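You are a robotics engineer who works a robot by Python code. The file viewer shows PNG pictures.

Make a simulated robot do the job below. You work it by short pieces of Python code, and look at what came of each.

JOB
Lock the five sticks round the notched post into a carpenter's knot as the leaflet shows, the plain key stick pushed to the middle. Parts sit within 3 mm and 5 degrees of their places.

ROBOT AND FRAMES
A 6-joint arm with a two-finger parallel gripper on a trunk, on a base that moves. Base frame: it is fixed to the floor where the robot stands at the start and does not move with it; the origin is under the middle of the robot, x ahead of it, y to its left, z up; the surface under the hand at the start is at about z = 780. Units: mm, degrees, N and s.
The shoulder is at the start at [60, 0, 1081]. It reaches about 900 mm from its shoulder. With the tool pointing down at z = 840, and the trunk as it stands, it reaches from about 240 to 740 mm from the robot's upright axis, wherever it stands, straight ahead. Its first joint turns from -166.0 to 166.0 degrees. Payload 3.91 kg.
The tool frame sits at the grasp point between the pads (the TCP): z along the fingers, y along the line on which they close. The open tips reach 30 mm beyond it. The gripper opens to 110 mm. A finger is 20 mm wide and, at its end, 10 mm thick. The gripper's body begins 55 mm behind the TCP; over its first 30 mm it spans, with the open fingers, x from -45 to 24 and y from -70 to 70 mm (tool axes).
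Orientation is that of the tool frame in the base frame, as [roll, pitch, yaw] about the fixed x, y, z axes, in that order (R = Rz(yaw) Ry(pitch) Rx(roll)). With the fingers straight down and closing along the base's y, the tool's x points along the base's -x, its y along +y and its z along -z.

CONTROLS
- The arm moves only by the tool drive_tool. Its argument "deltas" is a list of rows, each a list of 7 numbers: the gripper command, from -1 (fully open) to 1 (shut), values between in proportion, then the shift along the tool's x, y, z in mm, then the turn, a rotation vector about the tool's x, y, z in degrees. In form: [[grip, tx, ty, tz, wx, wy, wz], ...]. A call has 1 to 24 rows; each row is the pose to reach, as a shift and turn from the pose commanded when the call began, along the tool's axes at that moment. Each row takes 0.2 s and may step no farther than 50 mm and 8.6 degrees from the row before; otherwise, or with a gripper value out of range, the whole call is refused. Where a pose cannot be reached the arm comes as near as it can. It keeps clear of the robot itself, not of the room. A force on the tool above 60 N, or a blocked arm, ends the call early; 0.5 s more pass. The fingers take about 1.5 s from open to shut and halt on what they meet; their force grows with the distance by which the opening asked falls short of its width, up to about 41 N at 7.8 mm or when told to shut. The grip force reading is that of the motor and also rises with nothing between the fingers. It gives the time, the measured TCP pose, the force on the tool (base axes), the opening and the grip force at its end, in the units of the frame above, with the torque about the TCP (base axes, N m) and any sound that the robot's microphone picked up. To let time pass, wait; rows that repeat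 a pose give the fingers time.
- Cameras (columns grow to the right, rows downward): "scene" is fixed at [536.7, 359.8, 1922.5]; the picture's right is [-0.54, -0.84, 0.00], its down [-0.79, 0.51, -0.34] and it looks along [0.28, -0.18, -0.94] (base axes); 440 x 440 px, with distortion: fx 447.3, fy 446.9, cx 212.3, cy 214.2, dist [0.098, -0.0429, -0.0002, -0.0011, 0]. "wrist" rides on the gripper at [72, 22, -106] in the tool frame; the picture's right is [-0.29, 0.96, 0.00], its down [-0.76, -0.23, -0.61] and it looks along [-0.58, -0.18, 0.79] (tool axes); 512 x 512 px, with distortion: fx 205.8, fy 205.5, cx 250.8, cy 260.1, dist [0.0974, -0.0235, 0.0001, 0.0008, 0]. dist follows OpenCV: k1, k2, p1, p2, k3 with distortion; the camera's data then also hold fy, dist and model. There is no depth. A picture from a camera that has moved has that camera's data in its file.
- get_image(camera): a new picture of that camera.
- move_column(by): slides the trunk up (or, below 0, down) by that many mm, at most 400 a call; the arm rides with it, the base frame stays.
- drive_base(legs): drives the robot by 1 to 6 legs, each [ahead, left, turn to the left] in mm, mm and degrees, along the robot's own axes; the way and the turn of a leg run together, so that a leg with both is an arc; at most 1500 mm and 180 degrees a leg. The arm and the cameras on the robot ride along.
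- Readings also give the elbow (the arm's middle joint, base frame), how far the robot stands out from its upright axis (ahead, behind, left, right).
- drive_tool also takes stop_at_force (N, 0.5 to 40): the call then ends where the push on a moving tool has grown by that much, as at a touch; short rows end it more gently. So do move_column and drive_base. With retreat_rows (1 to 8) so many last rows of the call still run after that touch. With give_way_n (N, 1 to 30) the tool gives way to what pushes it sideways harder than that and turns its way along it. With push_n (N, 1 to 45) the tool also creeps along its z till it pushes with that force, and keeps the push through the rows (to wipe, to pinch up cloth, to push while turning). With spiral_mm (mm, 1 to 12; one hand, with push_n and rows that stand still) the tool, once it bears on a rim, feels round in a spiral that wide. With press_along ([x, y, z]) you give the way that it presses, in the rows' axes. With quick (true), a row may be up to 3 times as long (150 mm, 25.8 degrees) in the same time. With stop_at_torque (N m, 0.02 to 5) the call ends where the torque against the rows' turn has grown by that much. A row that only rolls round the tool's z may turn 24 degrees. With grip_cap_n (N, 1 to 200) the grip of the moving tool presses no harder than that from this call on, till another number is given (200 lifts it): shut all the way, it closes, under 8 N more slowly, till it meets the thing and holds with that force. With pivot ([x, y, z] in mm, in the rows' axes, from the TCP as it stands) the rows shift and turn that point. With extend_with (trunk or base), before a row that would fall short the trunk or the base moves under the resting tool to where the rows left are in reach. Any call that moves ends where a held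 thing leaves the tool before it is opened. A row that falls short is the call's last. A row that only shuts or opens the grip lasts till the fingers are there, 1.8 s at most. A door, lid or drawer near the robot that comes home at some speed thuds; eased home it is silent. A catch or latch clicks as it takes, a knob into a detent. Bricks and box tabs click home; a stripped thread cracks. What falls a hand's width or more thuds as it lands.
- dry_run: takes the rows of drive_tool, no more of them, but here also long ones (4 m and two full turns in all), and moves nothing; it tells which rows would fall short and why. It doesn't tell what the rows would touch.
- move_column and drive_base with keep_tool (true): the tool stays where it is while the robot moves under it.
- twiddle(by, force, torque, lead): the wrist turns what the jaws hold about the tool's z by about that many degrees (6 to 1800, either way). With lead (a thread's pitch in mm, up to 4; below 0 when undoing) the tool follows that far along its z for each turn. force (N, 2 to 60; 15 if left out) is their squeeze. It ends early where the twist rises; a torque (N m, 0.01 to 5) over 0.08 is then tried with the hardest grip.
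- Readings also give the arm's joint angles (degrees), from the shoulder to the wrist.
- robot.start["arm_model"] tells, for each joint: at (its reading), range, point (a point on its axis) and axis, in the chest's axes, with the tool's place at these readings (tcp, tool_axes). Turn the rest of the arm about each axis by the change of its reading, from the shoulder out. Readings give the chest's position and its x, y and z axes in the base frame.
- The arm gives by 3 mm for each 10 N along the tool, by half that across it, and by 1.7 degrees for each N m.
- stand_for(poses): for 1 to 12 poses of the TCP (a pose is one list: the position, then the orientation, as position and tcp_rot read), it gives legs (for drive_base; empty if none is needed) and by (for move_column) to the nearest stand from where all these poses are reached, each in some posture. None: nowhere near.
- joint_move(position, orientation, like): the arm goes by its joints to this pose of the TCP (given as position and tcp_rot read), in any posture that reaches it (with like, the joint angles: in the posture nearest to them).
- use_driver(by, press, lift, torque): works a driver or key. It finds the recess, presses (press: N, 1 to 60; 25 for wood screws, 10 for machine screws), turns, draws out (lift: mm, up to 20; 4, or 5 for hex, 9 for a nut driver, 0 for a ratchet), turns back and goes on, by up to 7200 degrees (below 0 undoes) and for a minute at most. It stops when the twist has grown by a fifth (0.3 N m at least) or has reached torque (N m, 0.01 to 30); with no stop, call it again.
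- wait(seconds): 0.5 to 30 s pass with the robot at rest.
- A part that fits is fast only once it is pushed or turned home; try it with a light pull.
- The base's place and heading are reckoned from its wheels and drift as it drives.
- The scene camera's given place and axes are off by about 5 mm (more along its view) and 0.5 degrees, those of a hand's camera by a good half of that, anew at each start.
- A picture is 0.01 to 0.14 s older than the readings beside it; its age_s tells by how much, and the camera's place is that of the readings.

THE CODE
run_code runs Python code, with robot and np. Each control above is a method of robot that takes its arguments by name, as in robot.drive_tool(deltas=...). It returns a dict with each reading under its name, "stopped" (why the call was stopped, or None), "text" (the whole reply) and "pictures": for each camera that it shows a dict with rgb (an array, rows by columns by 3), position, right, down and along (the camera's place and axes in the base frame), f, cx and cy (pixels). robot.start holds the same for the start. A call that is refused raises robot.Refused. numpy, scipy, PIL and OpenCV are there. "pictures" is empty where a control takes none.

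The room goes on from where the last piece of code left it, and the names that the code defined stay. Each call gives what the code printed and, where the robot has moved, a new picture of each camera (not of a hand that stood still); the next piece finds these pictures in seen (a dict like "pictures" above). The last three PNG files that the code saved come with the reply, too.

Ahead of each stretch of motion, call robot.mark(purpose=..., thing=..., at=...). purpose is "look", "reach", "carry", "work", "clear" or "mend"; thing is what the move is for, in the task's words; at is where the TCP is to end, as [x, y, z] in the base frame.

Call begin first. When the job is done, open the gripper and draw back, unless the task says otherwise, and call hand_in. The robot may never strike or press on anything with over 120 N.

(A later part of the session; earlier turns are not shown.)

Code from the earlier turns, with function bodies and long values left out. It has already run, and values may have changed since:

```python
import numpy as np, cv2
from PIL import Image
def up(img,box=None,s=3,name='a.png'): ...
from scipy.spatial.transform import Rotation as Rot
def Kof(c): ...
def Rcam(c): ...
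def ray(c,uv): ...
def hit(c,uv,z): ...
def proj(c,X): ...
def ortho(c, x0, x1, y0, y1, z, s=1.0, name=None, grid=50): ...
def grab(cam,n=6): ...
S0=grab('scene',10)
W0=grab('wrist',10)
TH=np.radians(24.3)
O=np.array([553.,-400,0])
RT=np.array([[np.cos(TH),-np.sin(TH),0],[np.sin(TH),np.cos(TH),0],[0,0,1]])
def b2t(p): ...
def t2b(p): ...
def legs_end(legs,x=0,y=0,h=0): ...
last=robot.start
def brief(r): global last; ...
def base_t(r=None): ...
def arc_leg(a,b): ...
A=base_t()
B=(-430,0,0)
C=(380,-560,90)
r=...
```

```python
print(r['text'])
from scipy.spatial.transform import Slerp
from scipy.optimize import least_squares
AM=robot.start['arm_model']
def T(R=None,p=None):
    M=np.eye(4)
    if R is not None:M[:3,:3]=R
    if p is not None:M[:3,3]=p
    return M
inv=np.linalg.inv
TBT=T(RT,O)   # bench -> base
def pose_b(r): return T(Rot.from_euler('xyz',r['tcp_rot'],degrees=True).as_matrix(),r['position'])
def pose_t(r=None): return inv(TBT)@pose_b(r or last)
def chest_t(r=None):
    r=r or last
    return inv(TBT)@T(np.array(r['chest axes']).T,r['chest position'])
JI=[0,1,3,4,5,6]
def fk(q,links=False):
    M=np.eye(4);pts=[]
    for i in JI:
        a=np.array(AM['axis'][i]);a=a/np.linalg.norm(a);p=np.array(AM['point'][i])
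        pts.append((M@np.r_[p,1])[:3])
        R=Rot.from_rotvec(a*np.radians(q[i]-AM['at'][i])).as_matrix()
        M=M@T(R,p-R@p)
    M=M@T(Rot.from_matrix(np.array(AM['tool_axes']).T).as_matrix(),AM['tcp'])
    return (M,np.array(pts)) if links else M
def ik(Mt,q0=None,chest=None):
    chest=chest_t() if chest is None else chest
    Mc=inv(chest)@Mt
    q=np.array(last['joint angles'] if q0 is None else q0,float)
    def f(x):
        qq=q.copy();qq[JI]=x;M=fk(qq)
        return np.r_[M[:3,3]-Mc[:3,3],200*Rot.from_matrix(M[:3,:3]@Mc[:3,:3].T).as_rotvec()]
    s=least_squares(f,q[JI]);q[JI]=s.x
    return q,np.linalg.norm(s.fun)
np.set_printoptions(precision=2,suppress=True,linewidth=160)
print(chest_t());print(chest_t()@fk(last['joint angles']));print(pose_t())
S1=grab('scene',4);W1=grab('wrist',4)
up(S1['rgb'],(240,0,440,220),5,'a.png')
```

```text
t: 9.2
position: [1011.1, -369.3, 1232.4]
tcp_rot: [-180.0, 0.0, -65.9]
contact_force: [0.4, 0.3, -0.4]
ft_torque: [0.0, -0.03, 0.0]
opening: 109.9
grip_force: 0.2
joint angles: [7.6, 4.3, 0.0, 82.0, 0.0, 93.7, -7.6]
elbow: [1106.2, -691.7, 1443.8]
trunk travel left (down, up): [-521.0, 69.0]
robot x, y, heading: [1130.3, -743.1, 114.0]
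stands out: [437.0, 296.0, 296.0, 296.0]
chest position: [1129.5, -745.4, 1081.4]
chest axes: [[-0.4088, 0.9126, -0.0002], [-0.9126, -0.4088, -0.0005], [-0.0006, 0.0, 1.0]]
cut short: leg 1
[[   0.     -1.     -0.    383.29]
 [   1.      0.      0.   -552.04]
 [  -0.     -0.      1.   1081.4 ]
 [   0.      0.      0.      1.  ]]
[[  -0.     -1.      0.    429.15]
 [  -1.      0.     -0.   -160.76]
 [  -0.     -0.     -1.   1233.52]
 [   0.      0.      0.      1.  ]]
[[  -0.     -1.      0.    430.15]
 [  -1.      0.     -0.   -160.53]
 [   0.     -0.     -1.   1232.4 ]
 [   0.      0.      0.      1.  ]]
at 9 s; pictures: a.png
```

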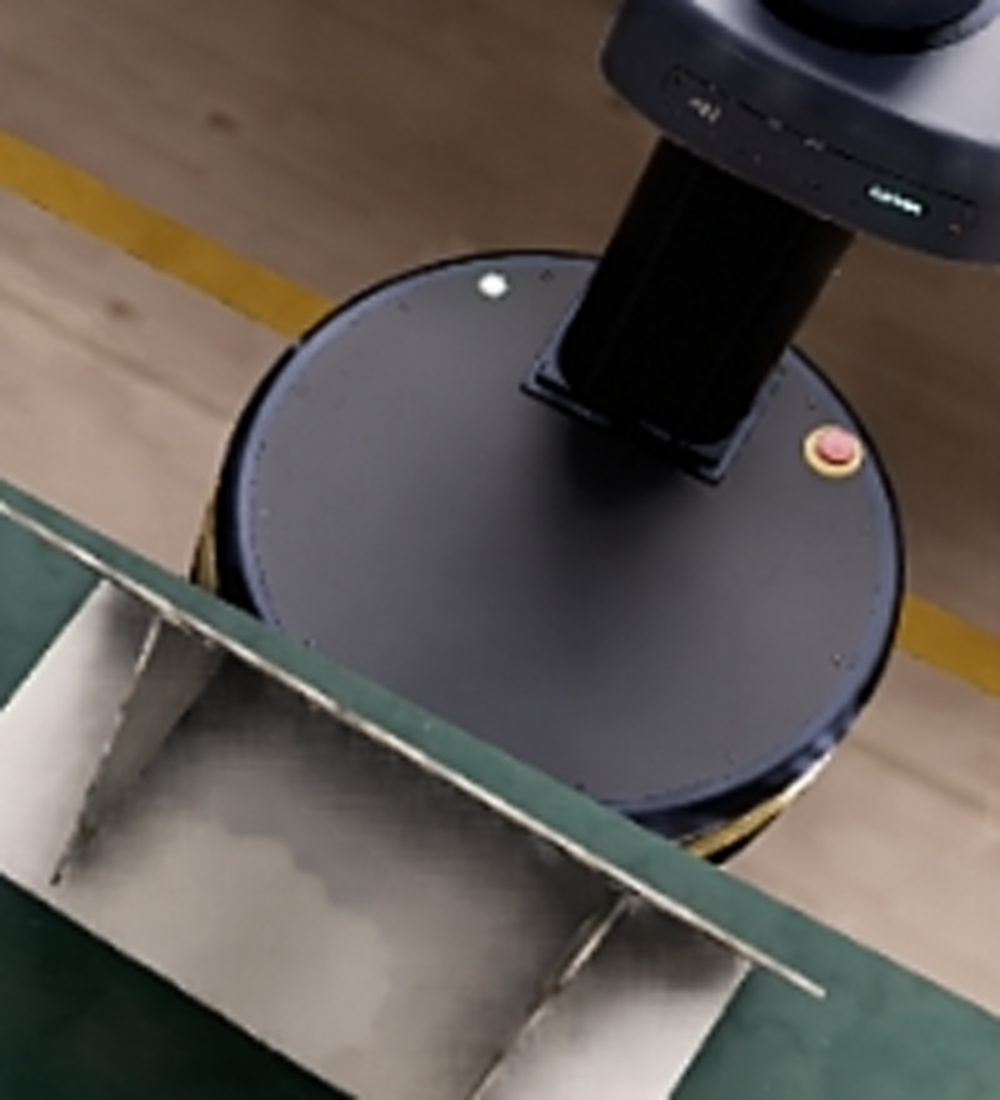

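```python
def cam_t(c):
    c=dict(c);c['position']=b2t(c['position'])
    for k in('right','down','along'):c[k]=np.array(c[k])@RT
    return c
S0t=cam_t(S0);W1t=cam_t(W1)
print('scene: leaflet base',hit(S0t,[(672/3-.33,491/3-.33),(1066/3-.33,743/3-.33),(1169/3-.33,578/3-.33),(783/3-.33,349/3-.33)],780))
print('wrist',hit(W1t,[(225,221),(381,184),(457,142),(10,271)],780))
print('legs',hit(W1t,[(332,131),(138,196),(122,201)],0))
print('trunk',hit(cam_t(S1),[(240+605/5,90/5),(240+960/5,262/5)],800),hit(cam_t(S1),[(240+605/5,90/5),(240+960/5,262/5)],850))
def Rz_(a): return Rot.from_euler('z',a,degrees=True).as_matrix()
def Rx_(a): return Rot.from_euler('x',a,degrees=True).as_matrix()
def Ry_(a): return Rot.from_euler('y',a,degrees=True).as_matrix()
def Rtool(az,tilt=0):
    # az: heading of the hand (camera is behind, at az+180); tilt: fingers swing from straight down toward az
    return Rz_(az)@Ry_(-tilt)@np.diag([-1.,1,-1])
GRIP=-1.;CMD=pose_t()
def gval(op): return 1-2*op/110.
def plan(way,start=None,v=40.,w=7.,blend=25.,ease=True):
    # smooth path through way points; returns the list of poses, one for each row
    Ms=[CMD if start is None else start]+list(way)
    ps=np.array([M[:3,3] for M in Ms]);rs=Rot.from_matrix([M[:3,:3] for M in Ms])
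    seg=np.maximum(np.linalg.norm(np.diff(ps,axis=0),axis=1)/v,np.degrees((rs[1:]*rs[:-1].inv()).magnitude())/w)+1e-6
    s=np.r_[0,np.cumsum(seg)];L=s[-1];sl=Slerp(s,rs)
    n=max(1,int(np.ceil(L+(1.5 if ease and L>1 else 0))))
    sp=np.ones(n)
    if ease and n>=3:
        sp=np.minimum(1,np.minimum(np.arange(n)+1,n-np.arange(n))*0.42)
    ss=np.cumsum(sp)/sp.sum()*L
    out=[]
    for x in ss:
        h=min(blend/v,x,L-x);h=max(h,0)
        xs=np.clip(x+np.linspace(-h,h,9),0,L)
        p=np.array([np.interp(xs,s,ps[:,k]).mean() for k in range(3)])
        out.append(T(sl(xs).mean().as_matrix(),p))
    return out
def rows_of(path,start,grips):
    rows=[]
    for M,g in zip(path,grips):
        D=inv(start)@M
        rows.append([float(g)]+[float(x) for x in D[:3,3]]+[float(x) for x in Rot.from_matrix(D[:3,:3]).as_rotvec(degrees=True)])
    return rows
def check(path,chest=None,q=None,every=3):
    ch=chest_t() if chest is None else chest
    for i,M in enumerate(path):
        q,e=ik(M,q,ch)
        bad=[j for j in JI if not AM['range'][j][0]+1<q[j]<AM['range'][j][1]-1]
        if i%every==0 or i==len(path)-1 or bad or e>0.5: print(i,M[:3,3].round(),q[JI].round(),'ERR %.1f'%e if e>.5 else '',bad or '')
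    return q
def go(path,op=None,quiet=False,**kw):
    global CMD,GRIP,last
    g=GRIP if op is None else gval(op)
    for i in range(0,len(path),24):
        ch=path[i:i+24]
        r=robot.drive_tool(deltas=rows_of(ch,CMD,[g]*len(ch)),**kw);last=r;GRIP=g
        if r['stopped']:
            CMD=pose_t(r);print('STOPPED',r['stopped']);break
        CMD=ch[-1].copy()
    if not quiet: state(r)
    return r
def state(r):
    M=pose_t(r)
    print('t',r['t'],'pos',M[:3,3].round(1),'err',(M[:3,3]-CMD[:3,3]).round(1),'rot err',Rot.from_matrix(M[:3,:3]@CMD[:3,:3].T).as_rotvec(degrees=True).round(2),'F',(np.array(r['contact_force'])@RT).round(1),'Tq',(np.array(r['ft_torque'])@RT).round(2),'op',r['opening'],'gf',r['grip_force'],'q',np.array(r['joint angles'])[JI])
    for k in r:
        if k not in ('t','stopped','position','tcp_rot','contact_force','ft_torque','opening','grip_force','joint angles','robot x, y, heading','text','pictures','elbow','trunk travel left (down, up)','stands out','chest position','chest axes'): print('  ',k,r[k])
Mlook=T(Rtool(90,45),[385,-25,1045])
check(plan([Mlook]))
```

```text
scene: leaflet base [[576.52 210.51 780.  ]
 [156.42 230.07 780.  ]
 [150.    40.46 780.  ]
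 [567.78  22.69 780.  ]]
wrist [[ 562.79   14.17  780.  ]
 [ 138.42   38.91  780.  ]
 [  -9.72   -7.25  780.  ]
 [1301.53  -12.8   780.  ]]
legs [[  31.86   38.75    0.  ]
 [1247.71   35.86    0.  ]
 [1365.01   36.93    0.  ]]
trunk [[ 481.56 -424.76  800.  ]
 [ 247.03 -420.68  800.  ]] [[ 473.38 -374.69  850.  ]
 [ 249.3  -370.8   850.  ]]
0 [ 427. -152. 1220.] [ 7.  4. 84.  0. 89. -7.]  
3 [ 408.  -93. 1139.] [  4.   6. 100.   2.  52.  -5.]  
6 [ 388.  -34. 1057.] [  1.  16. 111.   3.  10.  -3.]  
7 [ 385.  -25. 1045.] [  0.  19. 112.   2.   3.  -3.]
at 9 s; pictures: none, as the robot has not moved
```

```python
Mlook=T(Rtool(90,40),[375,-15,1085])
path=plan([Mlook]);check(path)
robot.mark(purpose='look',thing='leaflet',at=list(t2b(Mlook[:3,3])))
r=go(path)
W2=cam_t(grab('wrist',8))
def planeview(c,p0,ex,ey,w,h,s,name=None):
    a,b=np.meshgrid(np.arange(0,w,1/s),np.arange(0,h,1/s))
    X=np.array(p0,float)+a.reshape(-1,1)*np.array(ex)+b.reshape(-1,1)*np.array(ey)
    uv=proj(c,X).astype(np.float32)
    im=cv2.remap(c['rgb'],uv[:,0].reshape(a.shape),uv[:,1].reshape(a.shape),cv2.INTER_LANCZOS4)
    if name: Image.fromarray(im).save(name)
    return im
lex=Rz_(-2.6)@[1,0,0];ley=Rz_(-2.6)@[0,-.5,-.866]
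planeview(W2,np.array([130,39,780])-ley*325,lex,ley,450,335,3,'a.png');
```

```text
0 [ 427. -151. 1223.] [ 7.  4. 84.  0. 89. -7.]  
3 [ 403.  -88. 1159.] [ 3.  6. 95.  1. 59. -4.]  
6 [ 379.  -24. 1094.] [ -1.  14. 104.  -1.  25.   2.]  
7 [ 375.  -15. 1085.] [ -2.  16. 105.  -3.  19.   4.]  
t 11.9 pos [ 375.2  -15.6 1084.7] err [ 0.2 -0.6 -0.3] rot err [-0.   -0.08 -0.06] F [0.9 0.6 0. ] Tq [ 0.    0.   -0.01] op 109.9 gf 0.0 q [ -1.6  16.  104.6  -2.5  19.4   3.4]
   joints allow a turn about the tool's z of [170.0, -170.0]
at 12 s; pictures: scene, wrist, a.png
```

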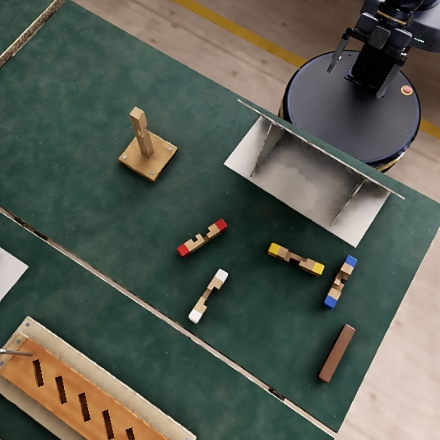

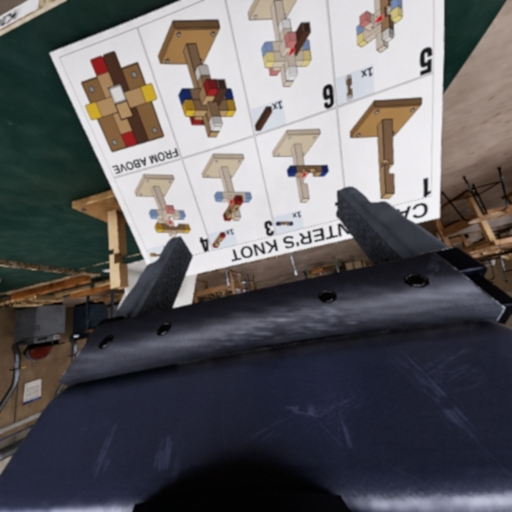

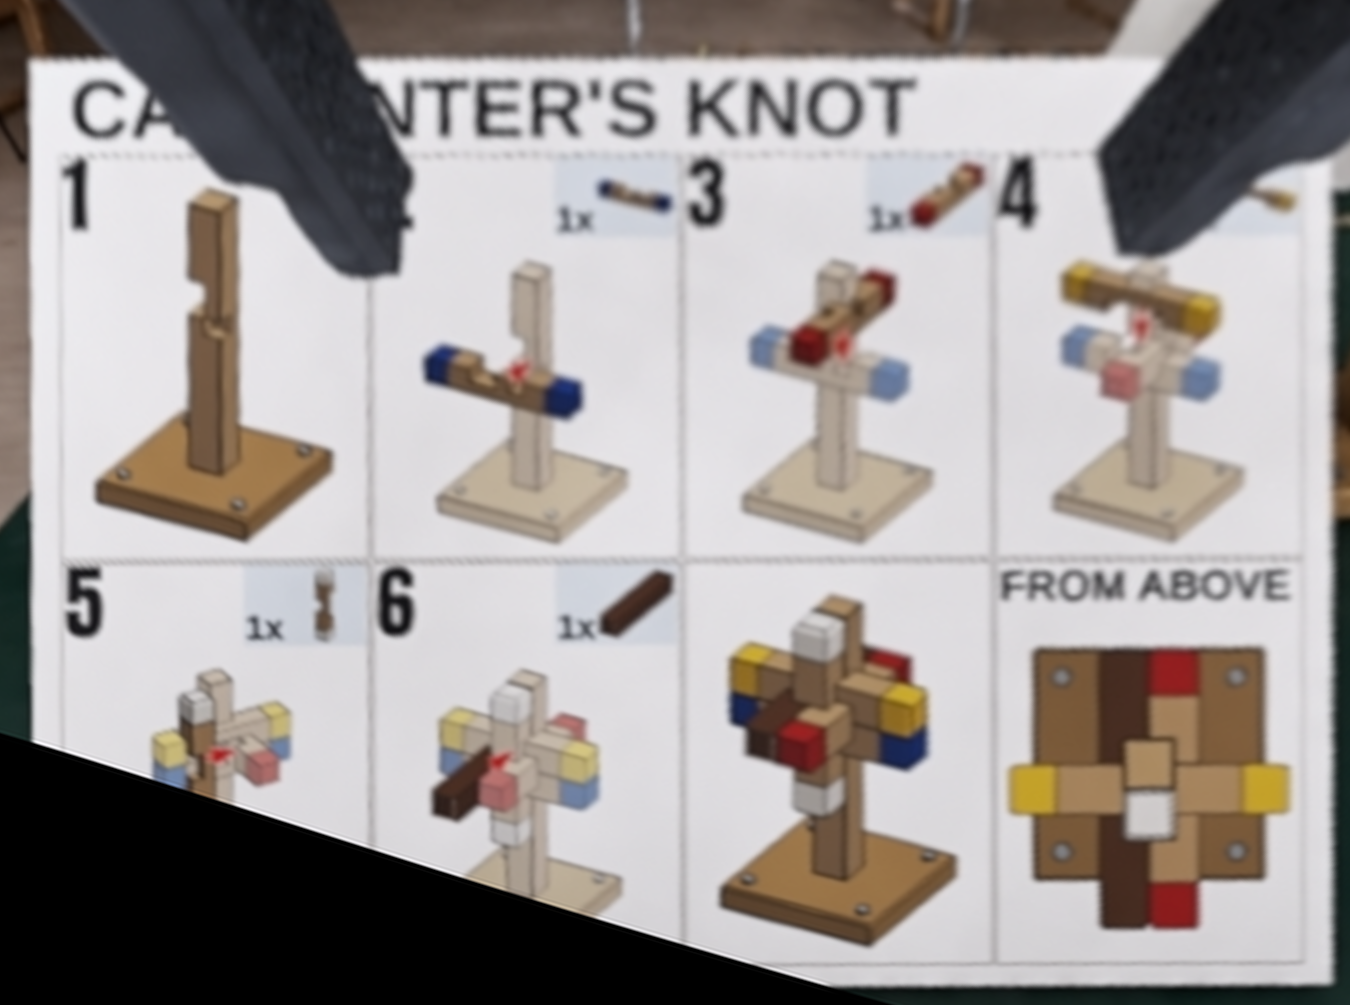

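```python
W2=cam_t(grab('wrist',16))
L0=np.array([130,39,780])-ley*325
def sharp(im,s=6,a=1.2):
    f=im.astype(float);return np.clip(f+a*(f-cv2.GaussianBlur(f,(0,0),s)),0,255).astype(np.uint8)
def panel(c,x,y,w,h,s=8): return sharp(planeview(c,L0+lex*x/3+ley*y/3,lex,ley,w/3,h/3,s),s*1.3,1.0)
Image.fromarray(np.hstack([panel(W2,130,160,170,340,9),panel(W2,400,160,290,340,9)])).save('a.png')
Image.fromarray(np.hstack([panel(W2,730,150,270,300,9),panel(W2,1040,150,270,300,9)])).save('b.png')
Image.fromarray(np.vstack([np.hstack([panel(W2,110,560,260,300,6),panel(W2,410,560,280,300,6),panel(W2,700,560,260,300,6)]),np.hstack([panel(W1t,110,640,260,300,6),panel(W1t,410,640,280,300,6),panel(W2,1000,640,260,300,6)])])).save('c.png')
```

```text
at 12 s; pictures: a.png, b.png, c.png
```

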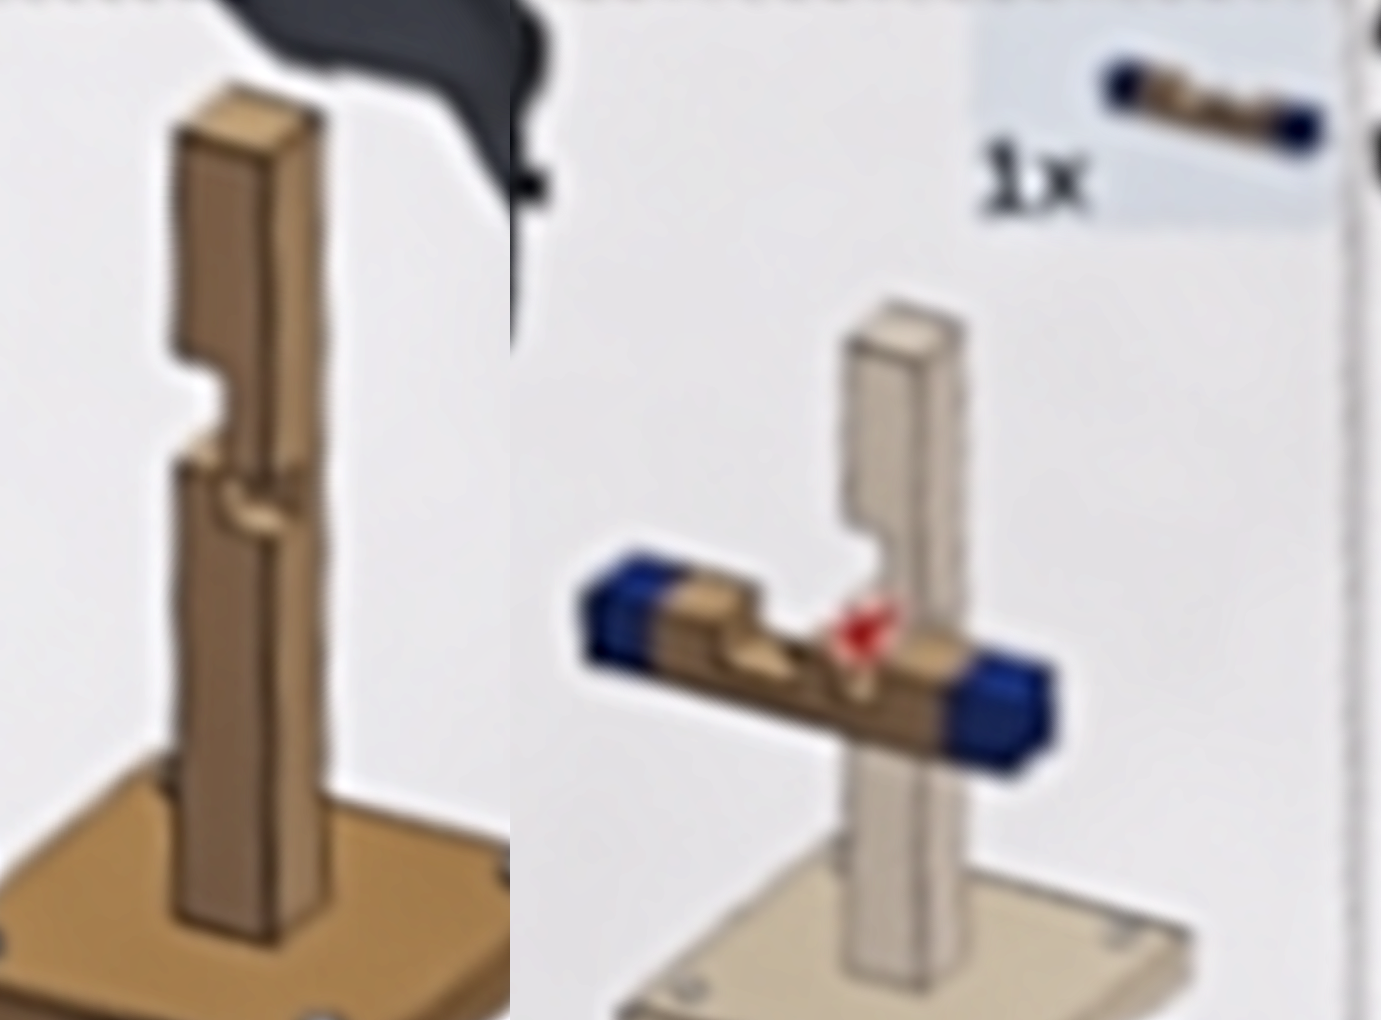

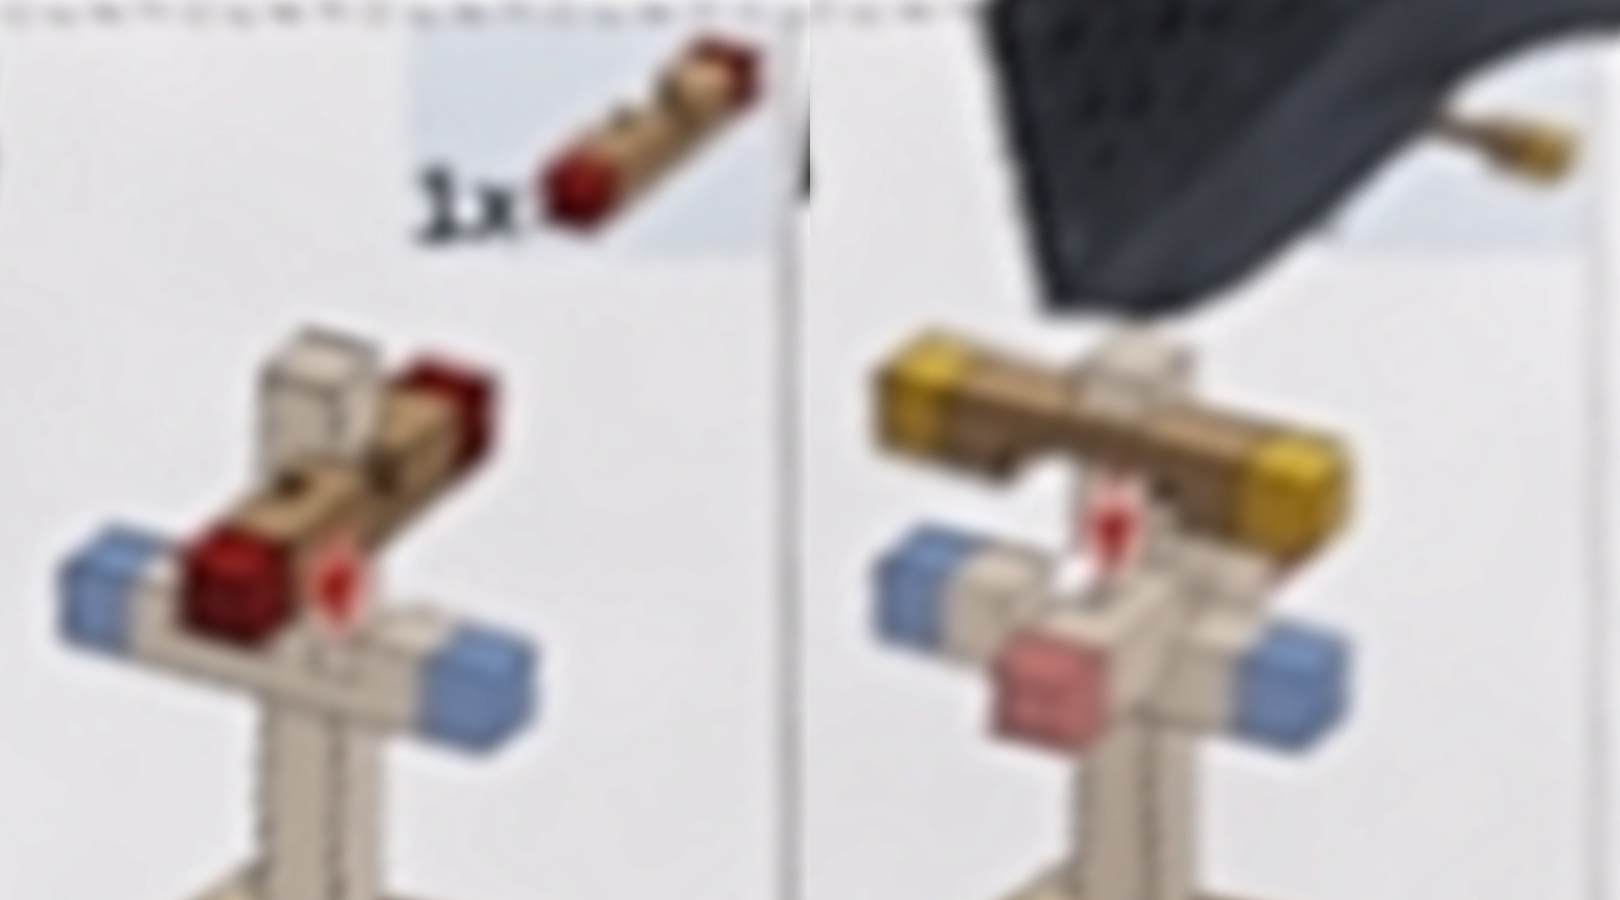

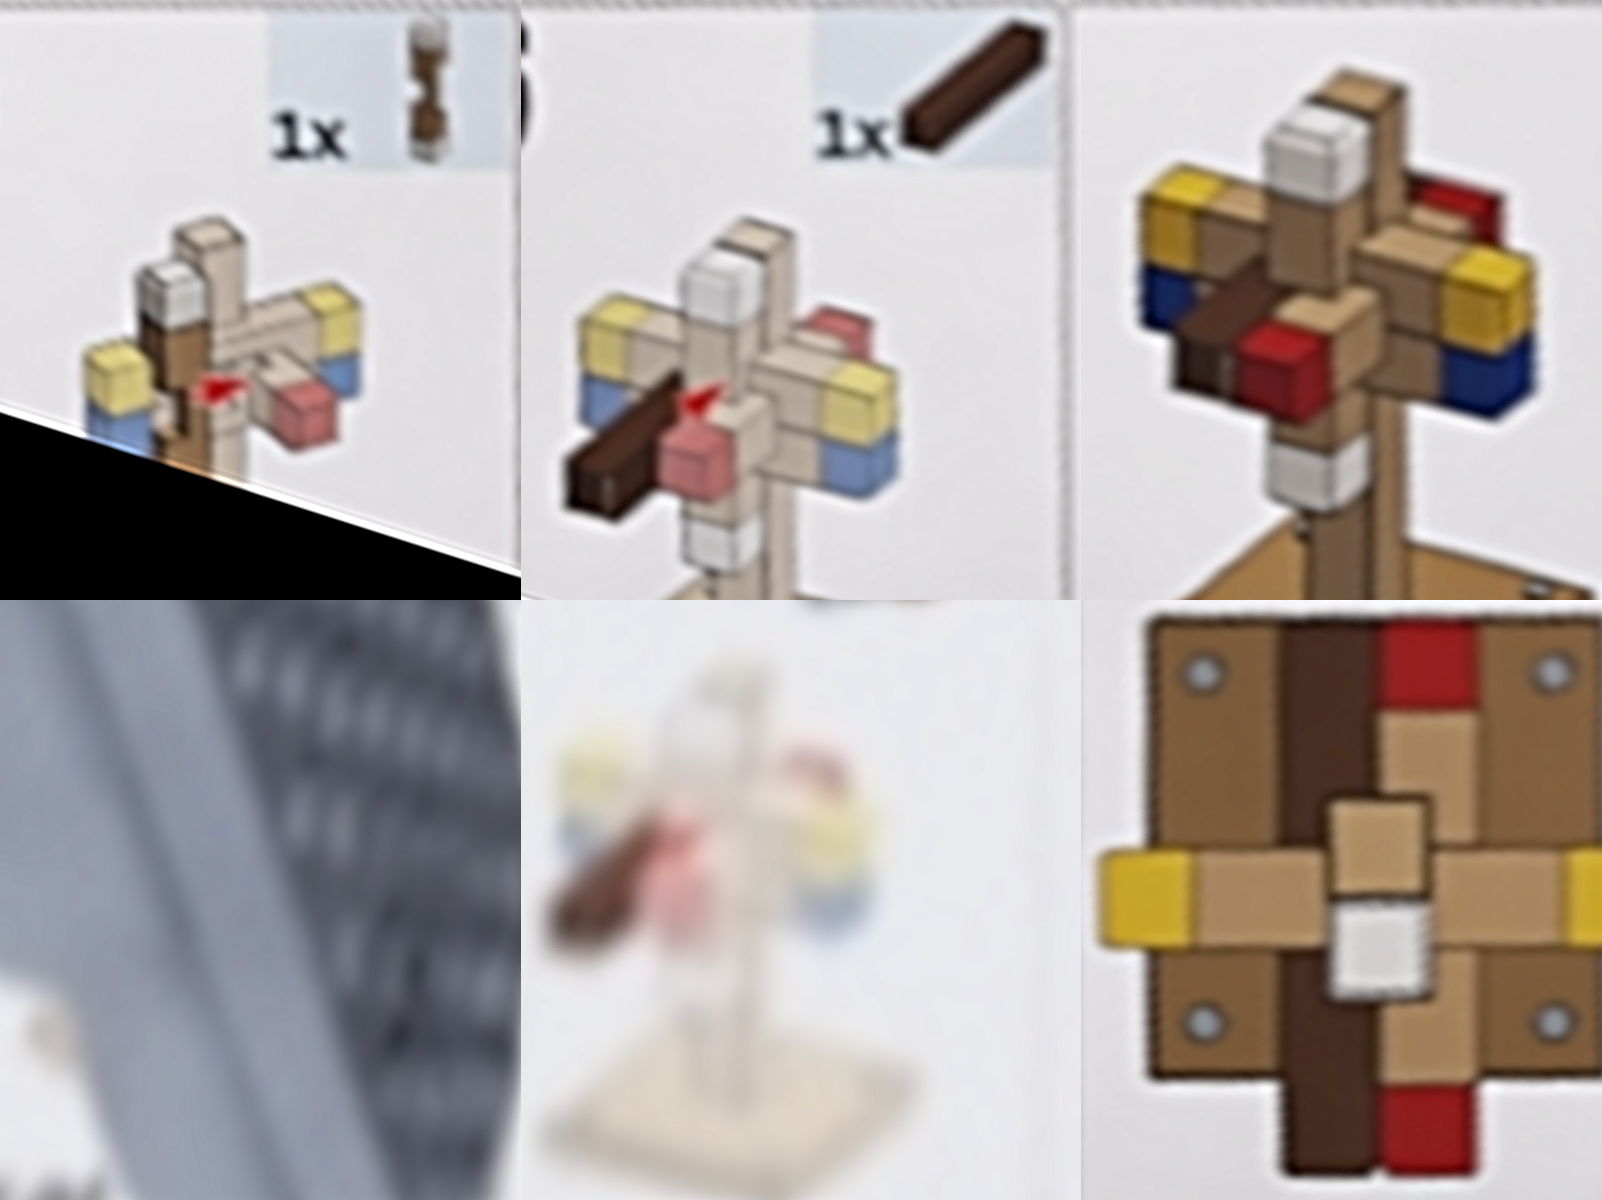

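```python
def pose6(Mt):
    M=TBT@Mt;return [float(x) for x in M[:3,3]]+[float(x) for x in Rot.from_matrix(M[:3,:3]).as_euler('xyz',degrees=True)]
def sf(Ms):
    r=robot.stand_for(poses=[pose6(M) for M in Ms])
    if r['legs'] is None: return None
    return np.round(legs_end(r['legs'],*base_t())),r['by']
for v in (450,480,510,540,570,600,630,660):
    print(v,sf([T(Rtool(90),[400,v,850])]),sf([T(Rtool(90),[800,v,850])]))
for v in (400,450,480,510,540):
    print(v,sf([T(Rtool(90),[100,v,850])]))
S2=cam_t(grab('scene',4))
up(S2['rgb'],(300,0,440,140),7,'a.png')
up(W2['rgb'][::-1,::-1],(512-150,512-310,512-50,512-170),8,'b.png')
```

```text
450 (array([ 387., -175.,   90.]), 0.0) (array([ 762., -177.,   90.]), 0.0)
480 (array([388., -25.,  90.]), -300.0) (array([ 837., -103.,   90.]), 0.0)
510 (array([388., -25.,  90.]), -300.0) (array([ 837., -103.,   90.]), 0.0)
540 (array([388., -25.,  90.]), -300.0) (array([838., -28.,  90.]), 0.0)
570 (array([388., -25.,  90.]), -300.0) (array([838., -28.,  90.]), 0.0)
600 (array([388., -25.,  90.]), -300.0) (array([838.,  47.,  90.]), 0.0)
630 (array([388., -25.,  90.]), -300.0) (array([838.,  47.,  90.]), 0.0)
660 (array([-284.,  578.,   60.]), 0.0) (array([838.,  47.,  90.]), 0.0)
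400 (array([ 387., -175.,   90.]), 0.0)
450 (array([388., -25.,  90.]), -300.0)
480 (array([-287.,   53.,   90.]), 0.0)
510 (array([-287.,   53.,   90.]), 0.0)
540 (array([-287.,  128.,   90.]), 0.0)
at 12 s; pictures: scene, wrist, a.png, b.png
```

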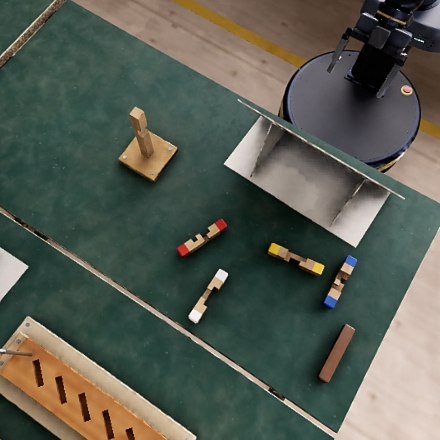

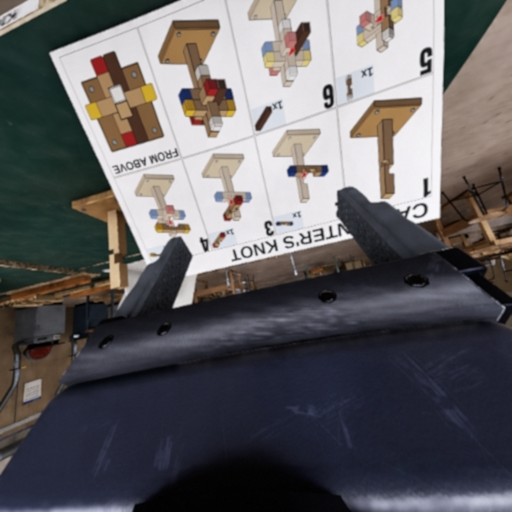

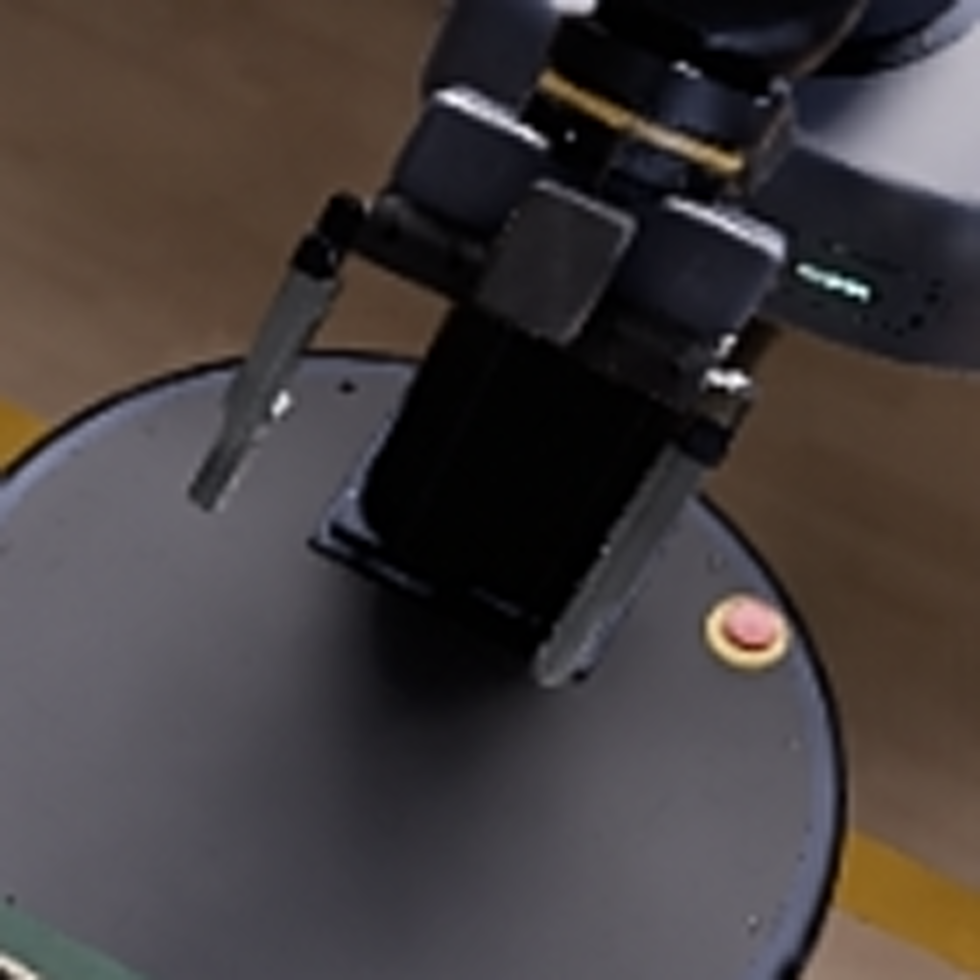

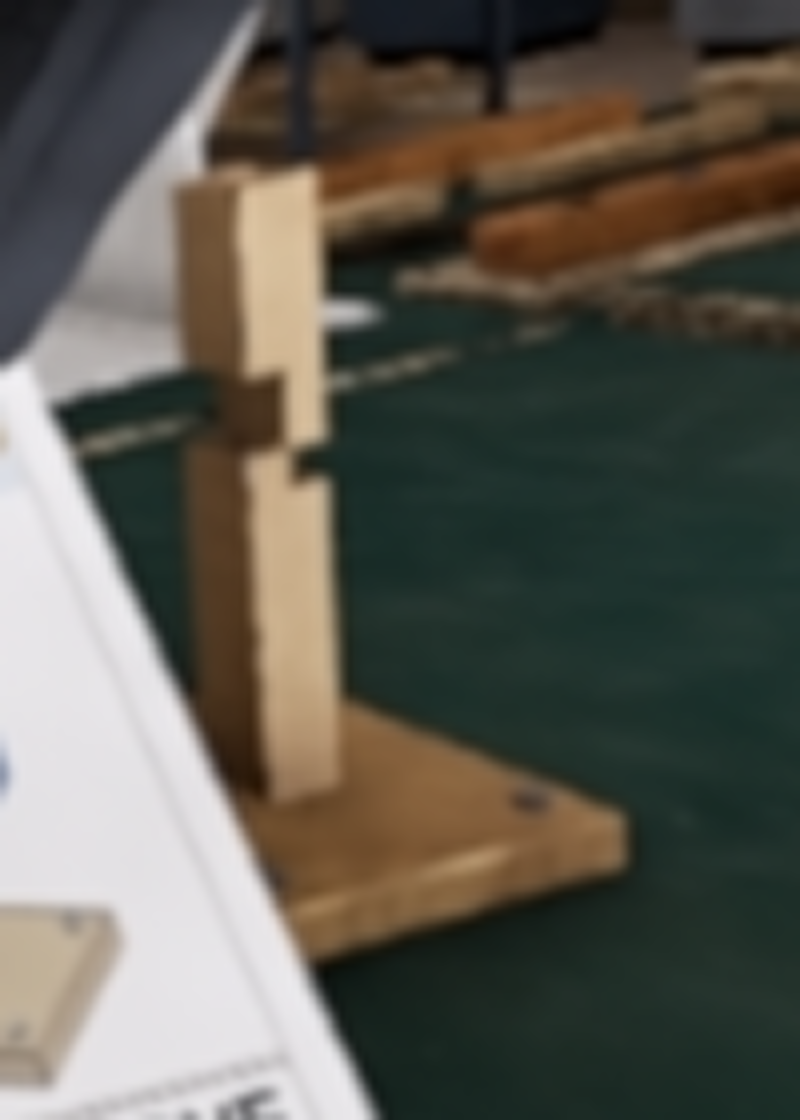

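```python
def tri(cs,uvs):
    A=np.zeros((3,3));b=np.zeros(3)
    for c,uv in zip(cs,uvs):
        d=ray(c,[uv])[0];Q=np.eye(3)-np.outer(d,d);A+=Q;b+=Q@c['position']
    return np.linalg.solve(A,b)
print('post top',tri([S0t,W2],[(105+380/12-.5,95+218/12-.5),(149.5-250/8,309.5-175/8)]))
print('leaflet top L',tri([S0t,W2],[(1214/3-.33,596/3-.33),(441,217)]))
a,b=np.meshgrid(np.linspace(0,435,30),np.linspace(0,315,22))
LEAF=np.array([135,39,780])+a.reshape(-1,1)*lex-b.reshape(-1,1)*ley
def segd(Pp,a,b):
    t=np.clip((Pp-a)@(b-a)/((b-a)@(b-a)),0,1);return np.linalg.norm(Pp-a-t[:,None]*(b-a),axis=1).min()
def boxd(Pp,M,lo,hi):
    q=(Pp-M[:3,3])@M[:3,:3];return np.linalg.norm(np.maximum(0,np.maximum(np.array(lo)-q,q-np.array(hi))),axis=1).min()
def clear(q,ch,Pp):
    M,pts=fk(q,True);M=ch@M;pts=pts@ch[:3,:3].T+ch[:3,3]
    return dict(up=segd(Pp,pts[1],pts[2])-60,fore=min(segd(Pp,pts[2],pts[3]),segd(Pp,pts[3],pts[4]))-50,wr=segd(Pp,pts[4],M[:3,3]-120*M[:3,2])-50,hand=min(boxd(Pp,M,[-45,-75,-125],[30,75,-55]),boxd(Pp,M,[-10,-70,-55],[10,70,30]),boxd(Pp,M,[20,-10,-140],[100,55,-80])))
def check(path,chest=None,q=None,every=4):
    ch=chest_t() if chest is None else chest
    for i,M in enumerate(path):
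        q,e=ik(M,q,ch)
        bad=[j for j in JI if not AM['range'][j][0]+1<q[j]<AM['range'][j][1]-1]
        c=clear(q,ch,LEAF);k=min(c,key=c.get)
        if i%every==0 or i==len(path)-1 or bad or e>0.5 or c[k]<30: print(i,M[:3,3].round(),q[JI].round(),'leaflet',k,round(c[k]),'ERR %.1f'%e if e>.5 else '',bad or '')
    return q
ch=T(Rz_(90),[470,-130,1150])
q0=[0,30,0,70,0,80,0]
for n,M in dict(blue=T(Rtool(90,-20),[150,393,815]),blueP=T(Rtool(0,-20),[822,297,915]),red=T(Rtool(66,-20),[527,480,815]),redP=T(Rtool(-90,-20),[779,242,927]),
   yel=T(Rtool(6,25),[215,343,815]),white=T(Rtool(90,0),[408,595,813]),key=T(Rtool(270,-25),[79,430,815]),keyP=T(Rtool(-90,-25),[755,130,927])).items():
    print(n,end=' ');check([M],ch,q0)
```

```text
post top [ 769.77  304.14 1000.94]
leaflet top L [ 150.44  186.95 1044.29]
blue 0 [150. 393. 815.] [-31.  84.  40.  11.  74.  27.] leaflet fore 85  
blueP 0 [822. 297. 915.] [49. 64. 64. 14. 68. 34.] leaflet up 179  
red 0 [527. 480. 815.] [ 8. 84. 40.  6. 75. 14.] leaflet up 84  
redP 0 [779. 242. 927.] [ 52.  47. 102.  41.  24.  91.] leaflet hand 128  
yel 0 [215. 343. 815.] [-40.  74.  67. -25.  56. 141.] leaflet fore 41  
white 0 [408. 595. 813.] [-5. 92. 19. -0. 69.  5.] leaflet up 48  
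key 0 [ 79. 430. 815.] [-43.  78.  56. 146. -32.  70.] leaflet fore 37  
keyP 0 [755. 130. 927.] [ 68.  42. 118.  69.  25.  47.] leaflet hand 105
at 12 s; pictures: none, as the robot has not moved
```

```python
robot.mark(purpose='reach',thing='blue stick',at=list(t2b([150,393,815])))
r=robot.move_column(by=68);last=r;CMD=pose_t();state(r);print(r['trunk travel left (down, up)'],r['stopped'])
if CMD[2,3]>1140:
    r=robot.drive_base(legs=[arc_leg(base_t(),(470,-130,90))]);last=r;CMD=pose_t();state(r);print(base_t(),r['stopped'])
W3=cam_t(grab('wrist',4));S3=cam_t(grab('scene',4))
Mg=T(Rtool(90,-20),[150,393,815])
Mpre=Mg@T(None,[0,0,-75])
path=plan([T(Rtool(90,-12),[190,425,1020]),Mpre]);check(path,every=2)
```

```text
t 13.3 pos [ 375.7  -16.3 1152.3] err [0. 0. 0.] rot err [0. 0. 0.] F [-0.7  0.6  1.2] Tq [ 0.04 -0.02  0.02] op 109.9 gf 0.1 q [ -1.6  16.  104.8  -2.7  19.3   3.6]
[-589.0, 1.0] None
t 16.0 pos [ 459.7  402.7 1154.6] err [0. 0. 0.] rot err [0. 0. 0.] F [-0.4  0.3  0.6] Tq [ 0.   -0.02  0.  ] op 109.9 gf 0.0 q [ -1.6  15.9 104.8  -2.5  19.3   3.4]
(np.float64(469.46948935559544), np.float64(-135.16896302108896), 89.9) None
0 [ 445.  404. 1147.] [ -4.  17. 103.  -6.  23.   8.] leaflet hand 133  
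2 [ 382.  409. 1116.] [-12.  25.  94.  -9.  36.  18.] leaflet hand 134  
4 [ 314.  415. 1082.] [-19.  36.  82.  -5.  52.  22.] leaflet hand 140  
6 [ 245.  420. 1047.] [-24.  48.  65.   1.  68.  24.] leaflet hand 150  
8 [ 187.  424. 1005.] [-28.  62.  48.   6.  81.  26.] leaflet hand 157  
10 [164. 421. 932.] [-29.  72.  41.   8.  82.  26.] leaflet up 139  
12 [150. 419. 885.] [-30.  80.  35.  10.  83.  27.] leaflet up 109
at 16 s; pictures: scene, wrist
```

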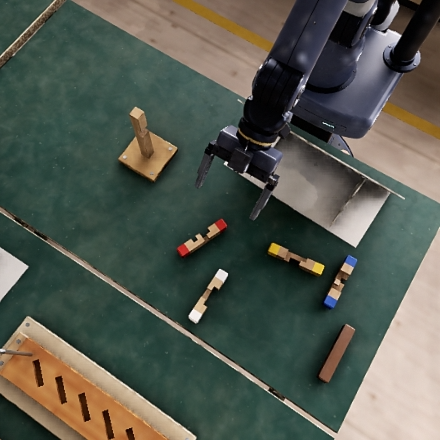

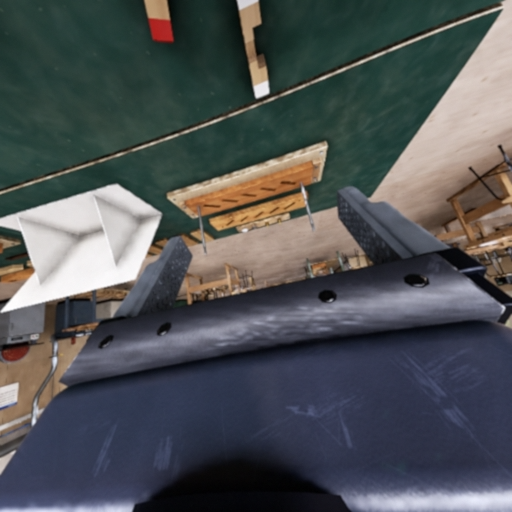

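```python
def top(c,u0,u1,v0,v1,z,s=2,g=50):
    im=np.ascontiguousarray(planeview(c,[u0,v1,z],[1,0,0],[0,-1,0],u1-u0,v1-v0,s))
    for u in np.arange(np.ceil(u0/g)*g,u1,g):
        cv2.putText(im,str(int(u)),(int((u-u0)*s)-10,12),0,0.4,(255,255,0))
        for v in np.arange(np.ceil(v0/g)*g,v1,g):
            cv2.circle(im,(int((u-u0)*s),int((v1-v)*s)),1,(255,0,255),-1)
    for v in np.arange(np.ceil(v0/g)*g,v1,g): cv2.putText(im,str(int(v)),(2,int((v1-v)*s)+4),0,0.4,(255,255,0))
    return im
def save(im,n='a.png'): Image.fromarray(np.ascontiguousarray(im)).save(n)
save(np.hstack([top(S0t,360,580,430,650,804,3,20),top(W3,360,580,430,650,804,3,20)]))
up(S3['rgb'],(180,0,440,260),4,'b.png')
```

```text
at 16 s; pictures: a.png, b.png
```

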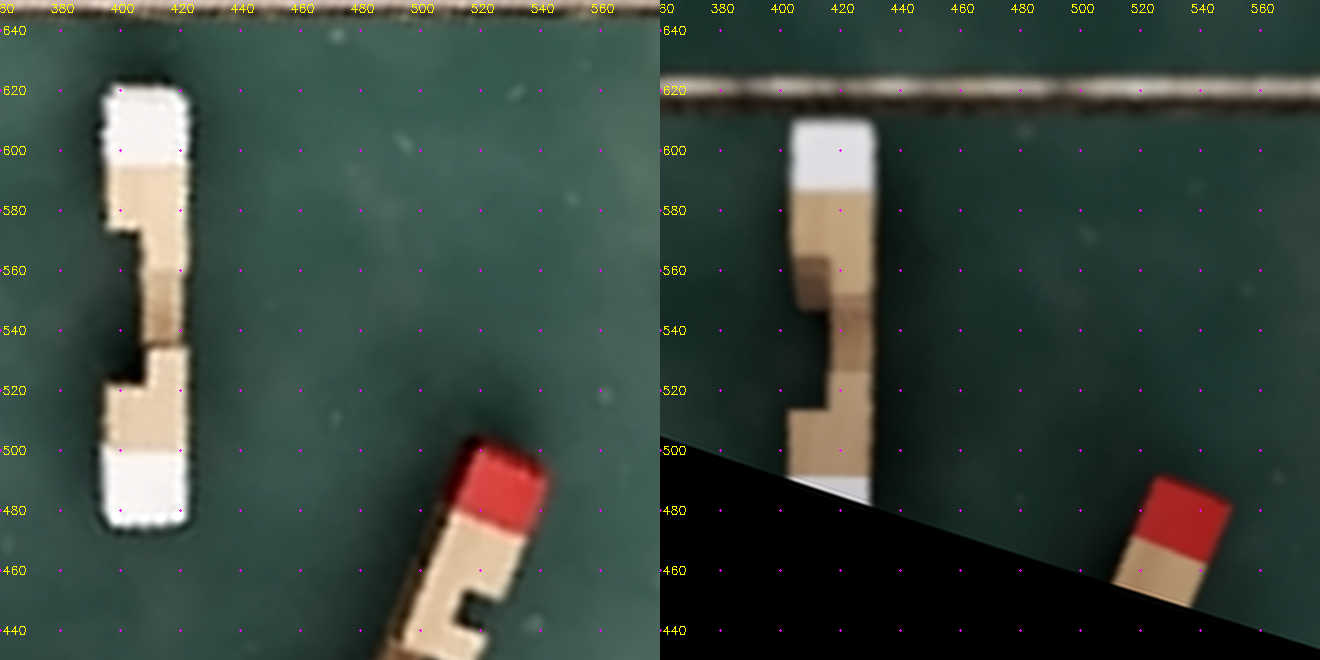

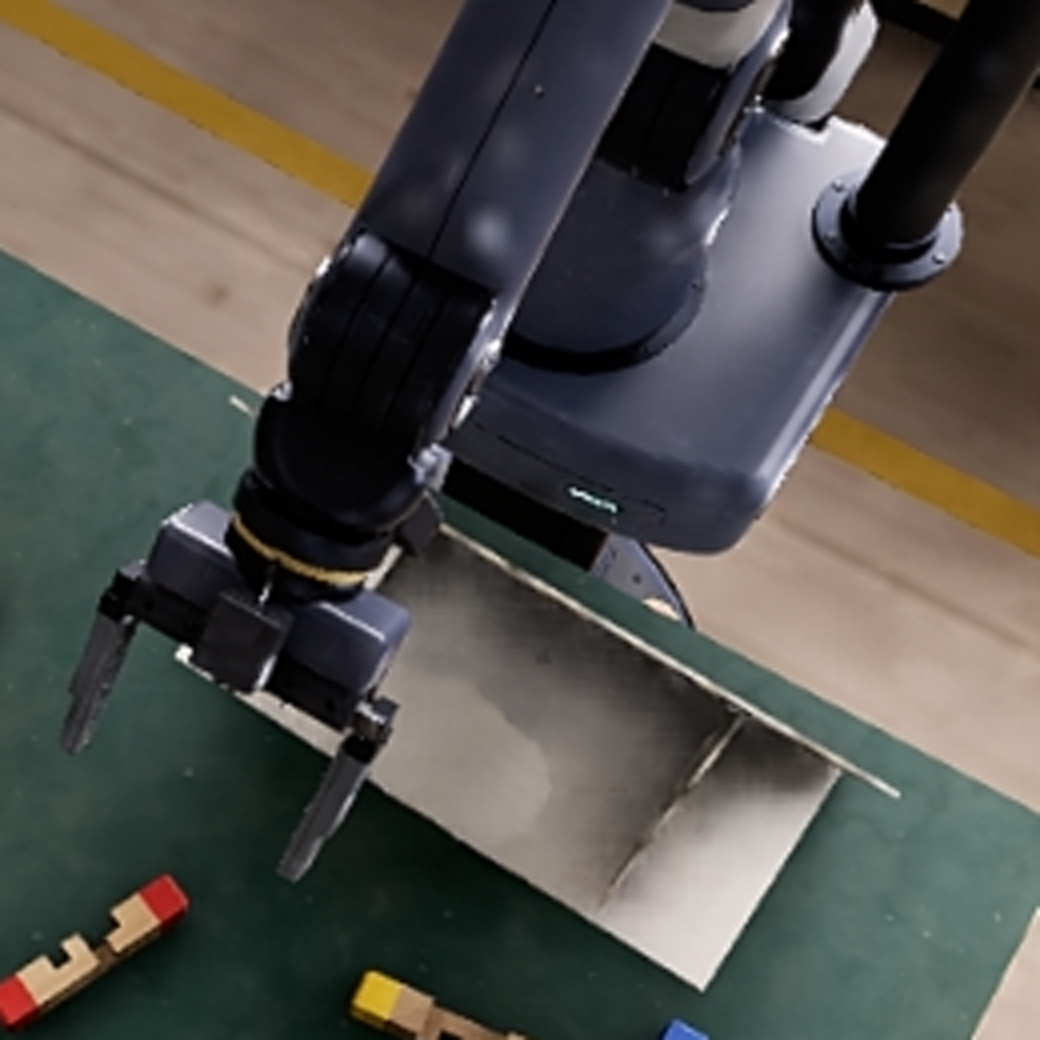

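```python
LEAF=LEAF+[14,-6,0]
VIEWS={}
def snap(name,n=6):
    c=cam_t(grab('wrist',n));c['tool']=pose_t();c['cmd']=CMD.copy();c['q']=last['joint angles'];c['op']=last['opening'];VIEWS[name]=c;return c
W3['tool']=pose_t();W3['cmd']=CMD.copy();W3['op']=109.9;VIEWS['w3']=W3
Mg=T(Rtool(90,-20),[158,385,815])
Mpre=Mg@T(None,[0,0,-65])
r=go(plan([T(Rtool(90,-10),[200,420,1000])]),op=52);snap('b0')
r=go(plan([Mpre]));c=snap('b1')
up(VIEWS['b0']['rgb'],(0,0,512,340),2.5,'a.png');up(c['rgb'],(100,0,400,300),4,'b.png')
```

```text
t 18.9 pos [198.9 421.5 999.8] err [-1.1  1.5 -0.2] rot err [ 0.2  0.  -0. ] F [0.3 0.6 0.3] Tq [0.   0.   0.02] op 52.5 gf 0.1 q [-27.   58.8  54.7   4.7  75.2  25.4]
   joints allow a turn about the tool's z of [140.0, -190.0]
t 20.3 pos [157.9 409.1 874.8] err [-0.1  1.8 -1.3] rot err [-0.1  0.   0. ] F [0.4 0.  0.4] Tq [-0.04 -0.01 -0.02] op 52.5 gf 0.1 q [-29.4  78.1  40.    9.9  79.6  26. ]
   joints allow a turn about the tool's z of [140.0, -190.0]
at 21 s; pictures: scene, wrist, a.png, b.png
```

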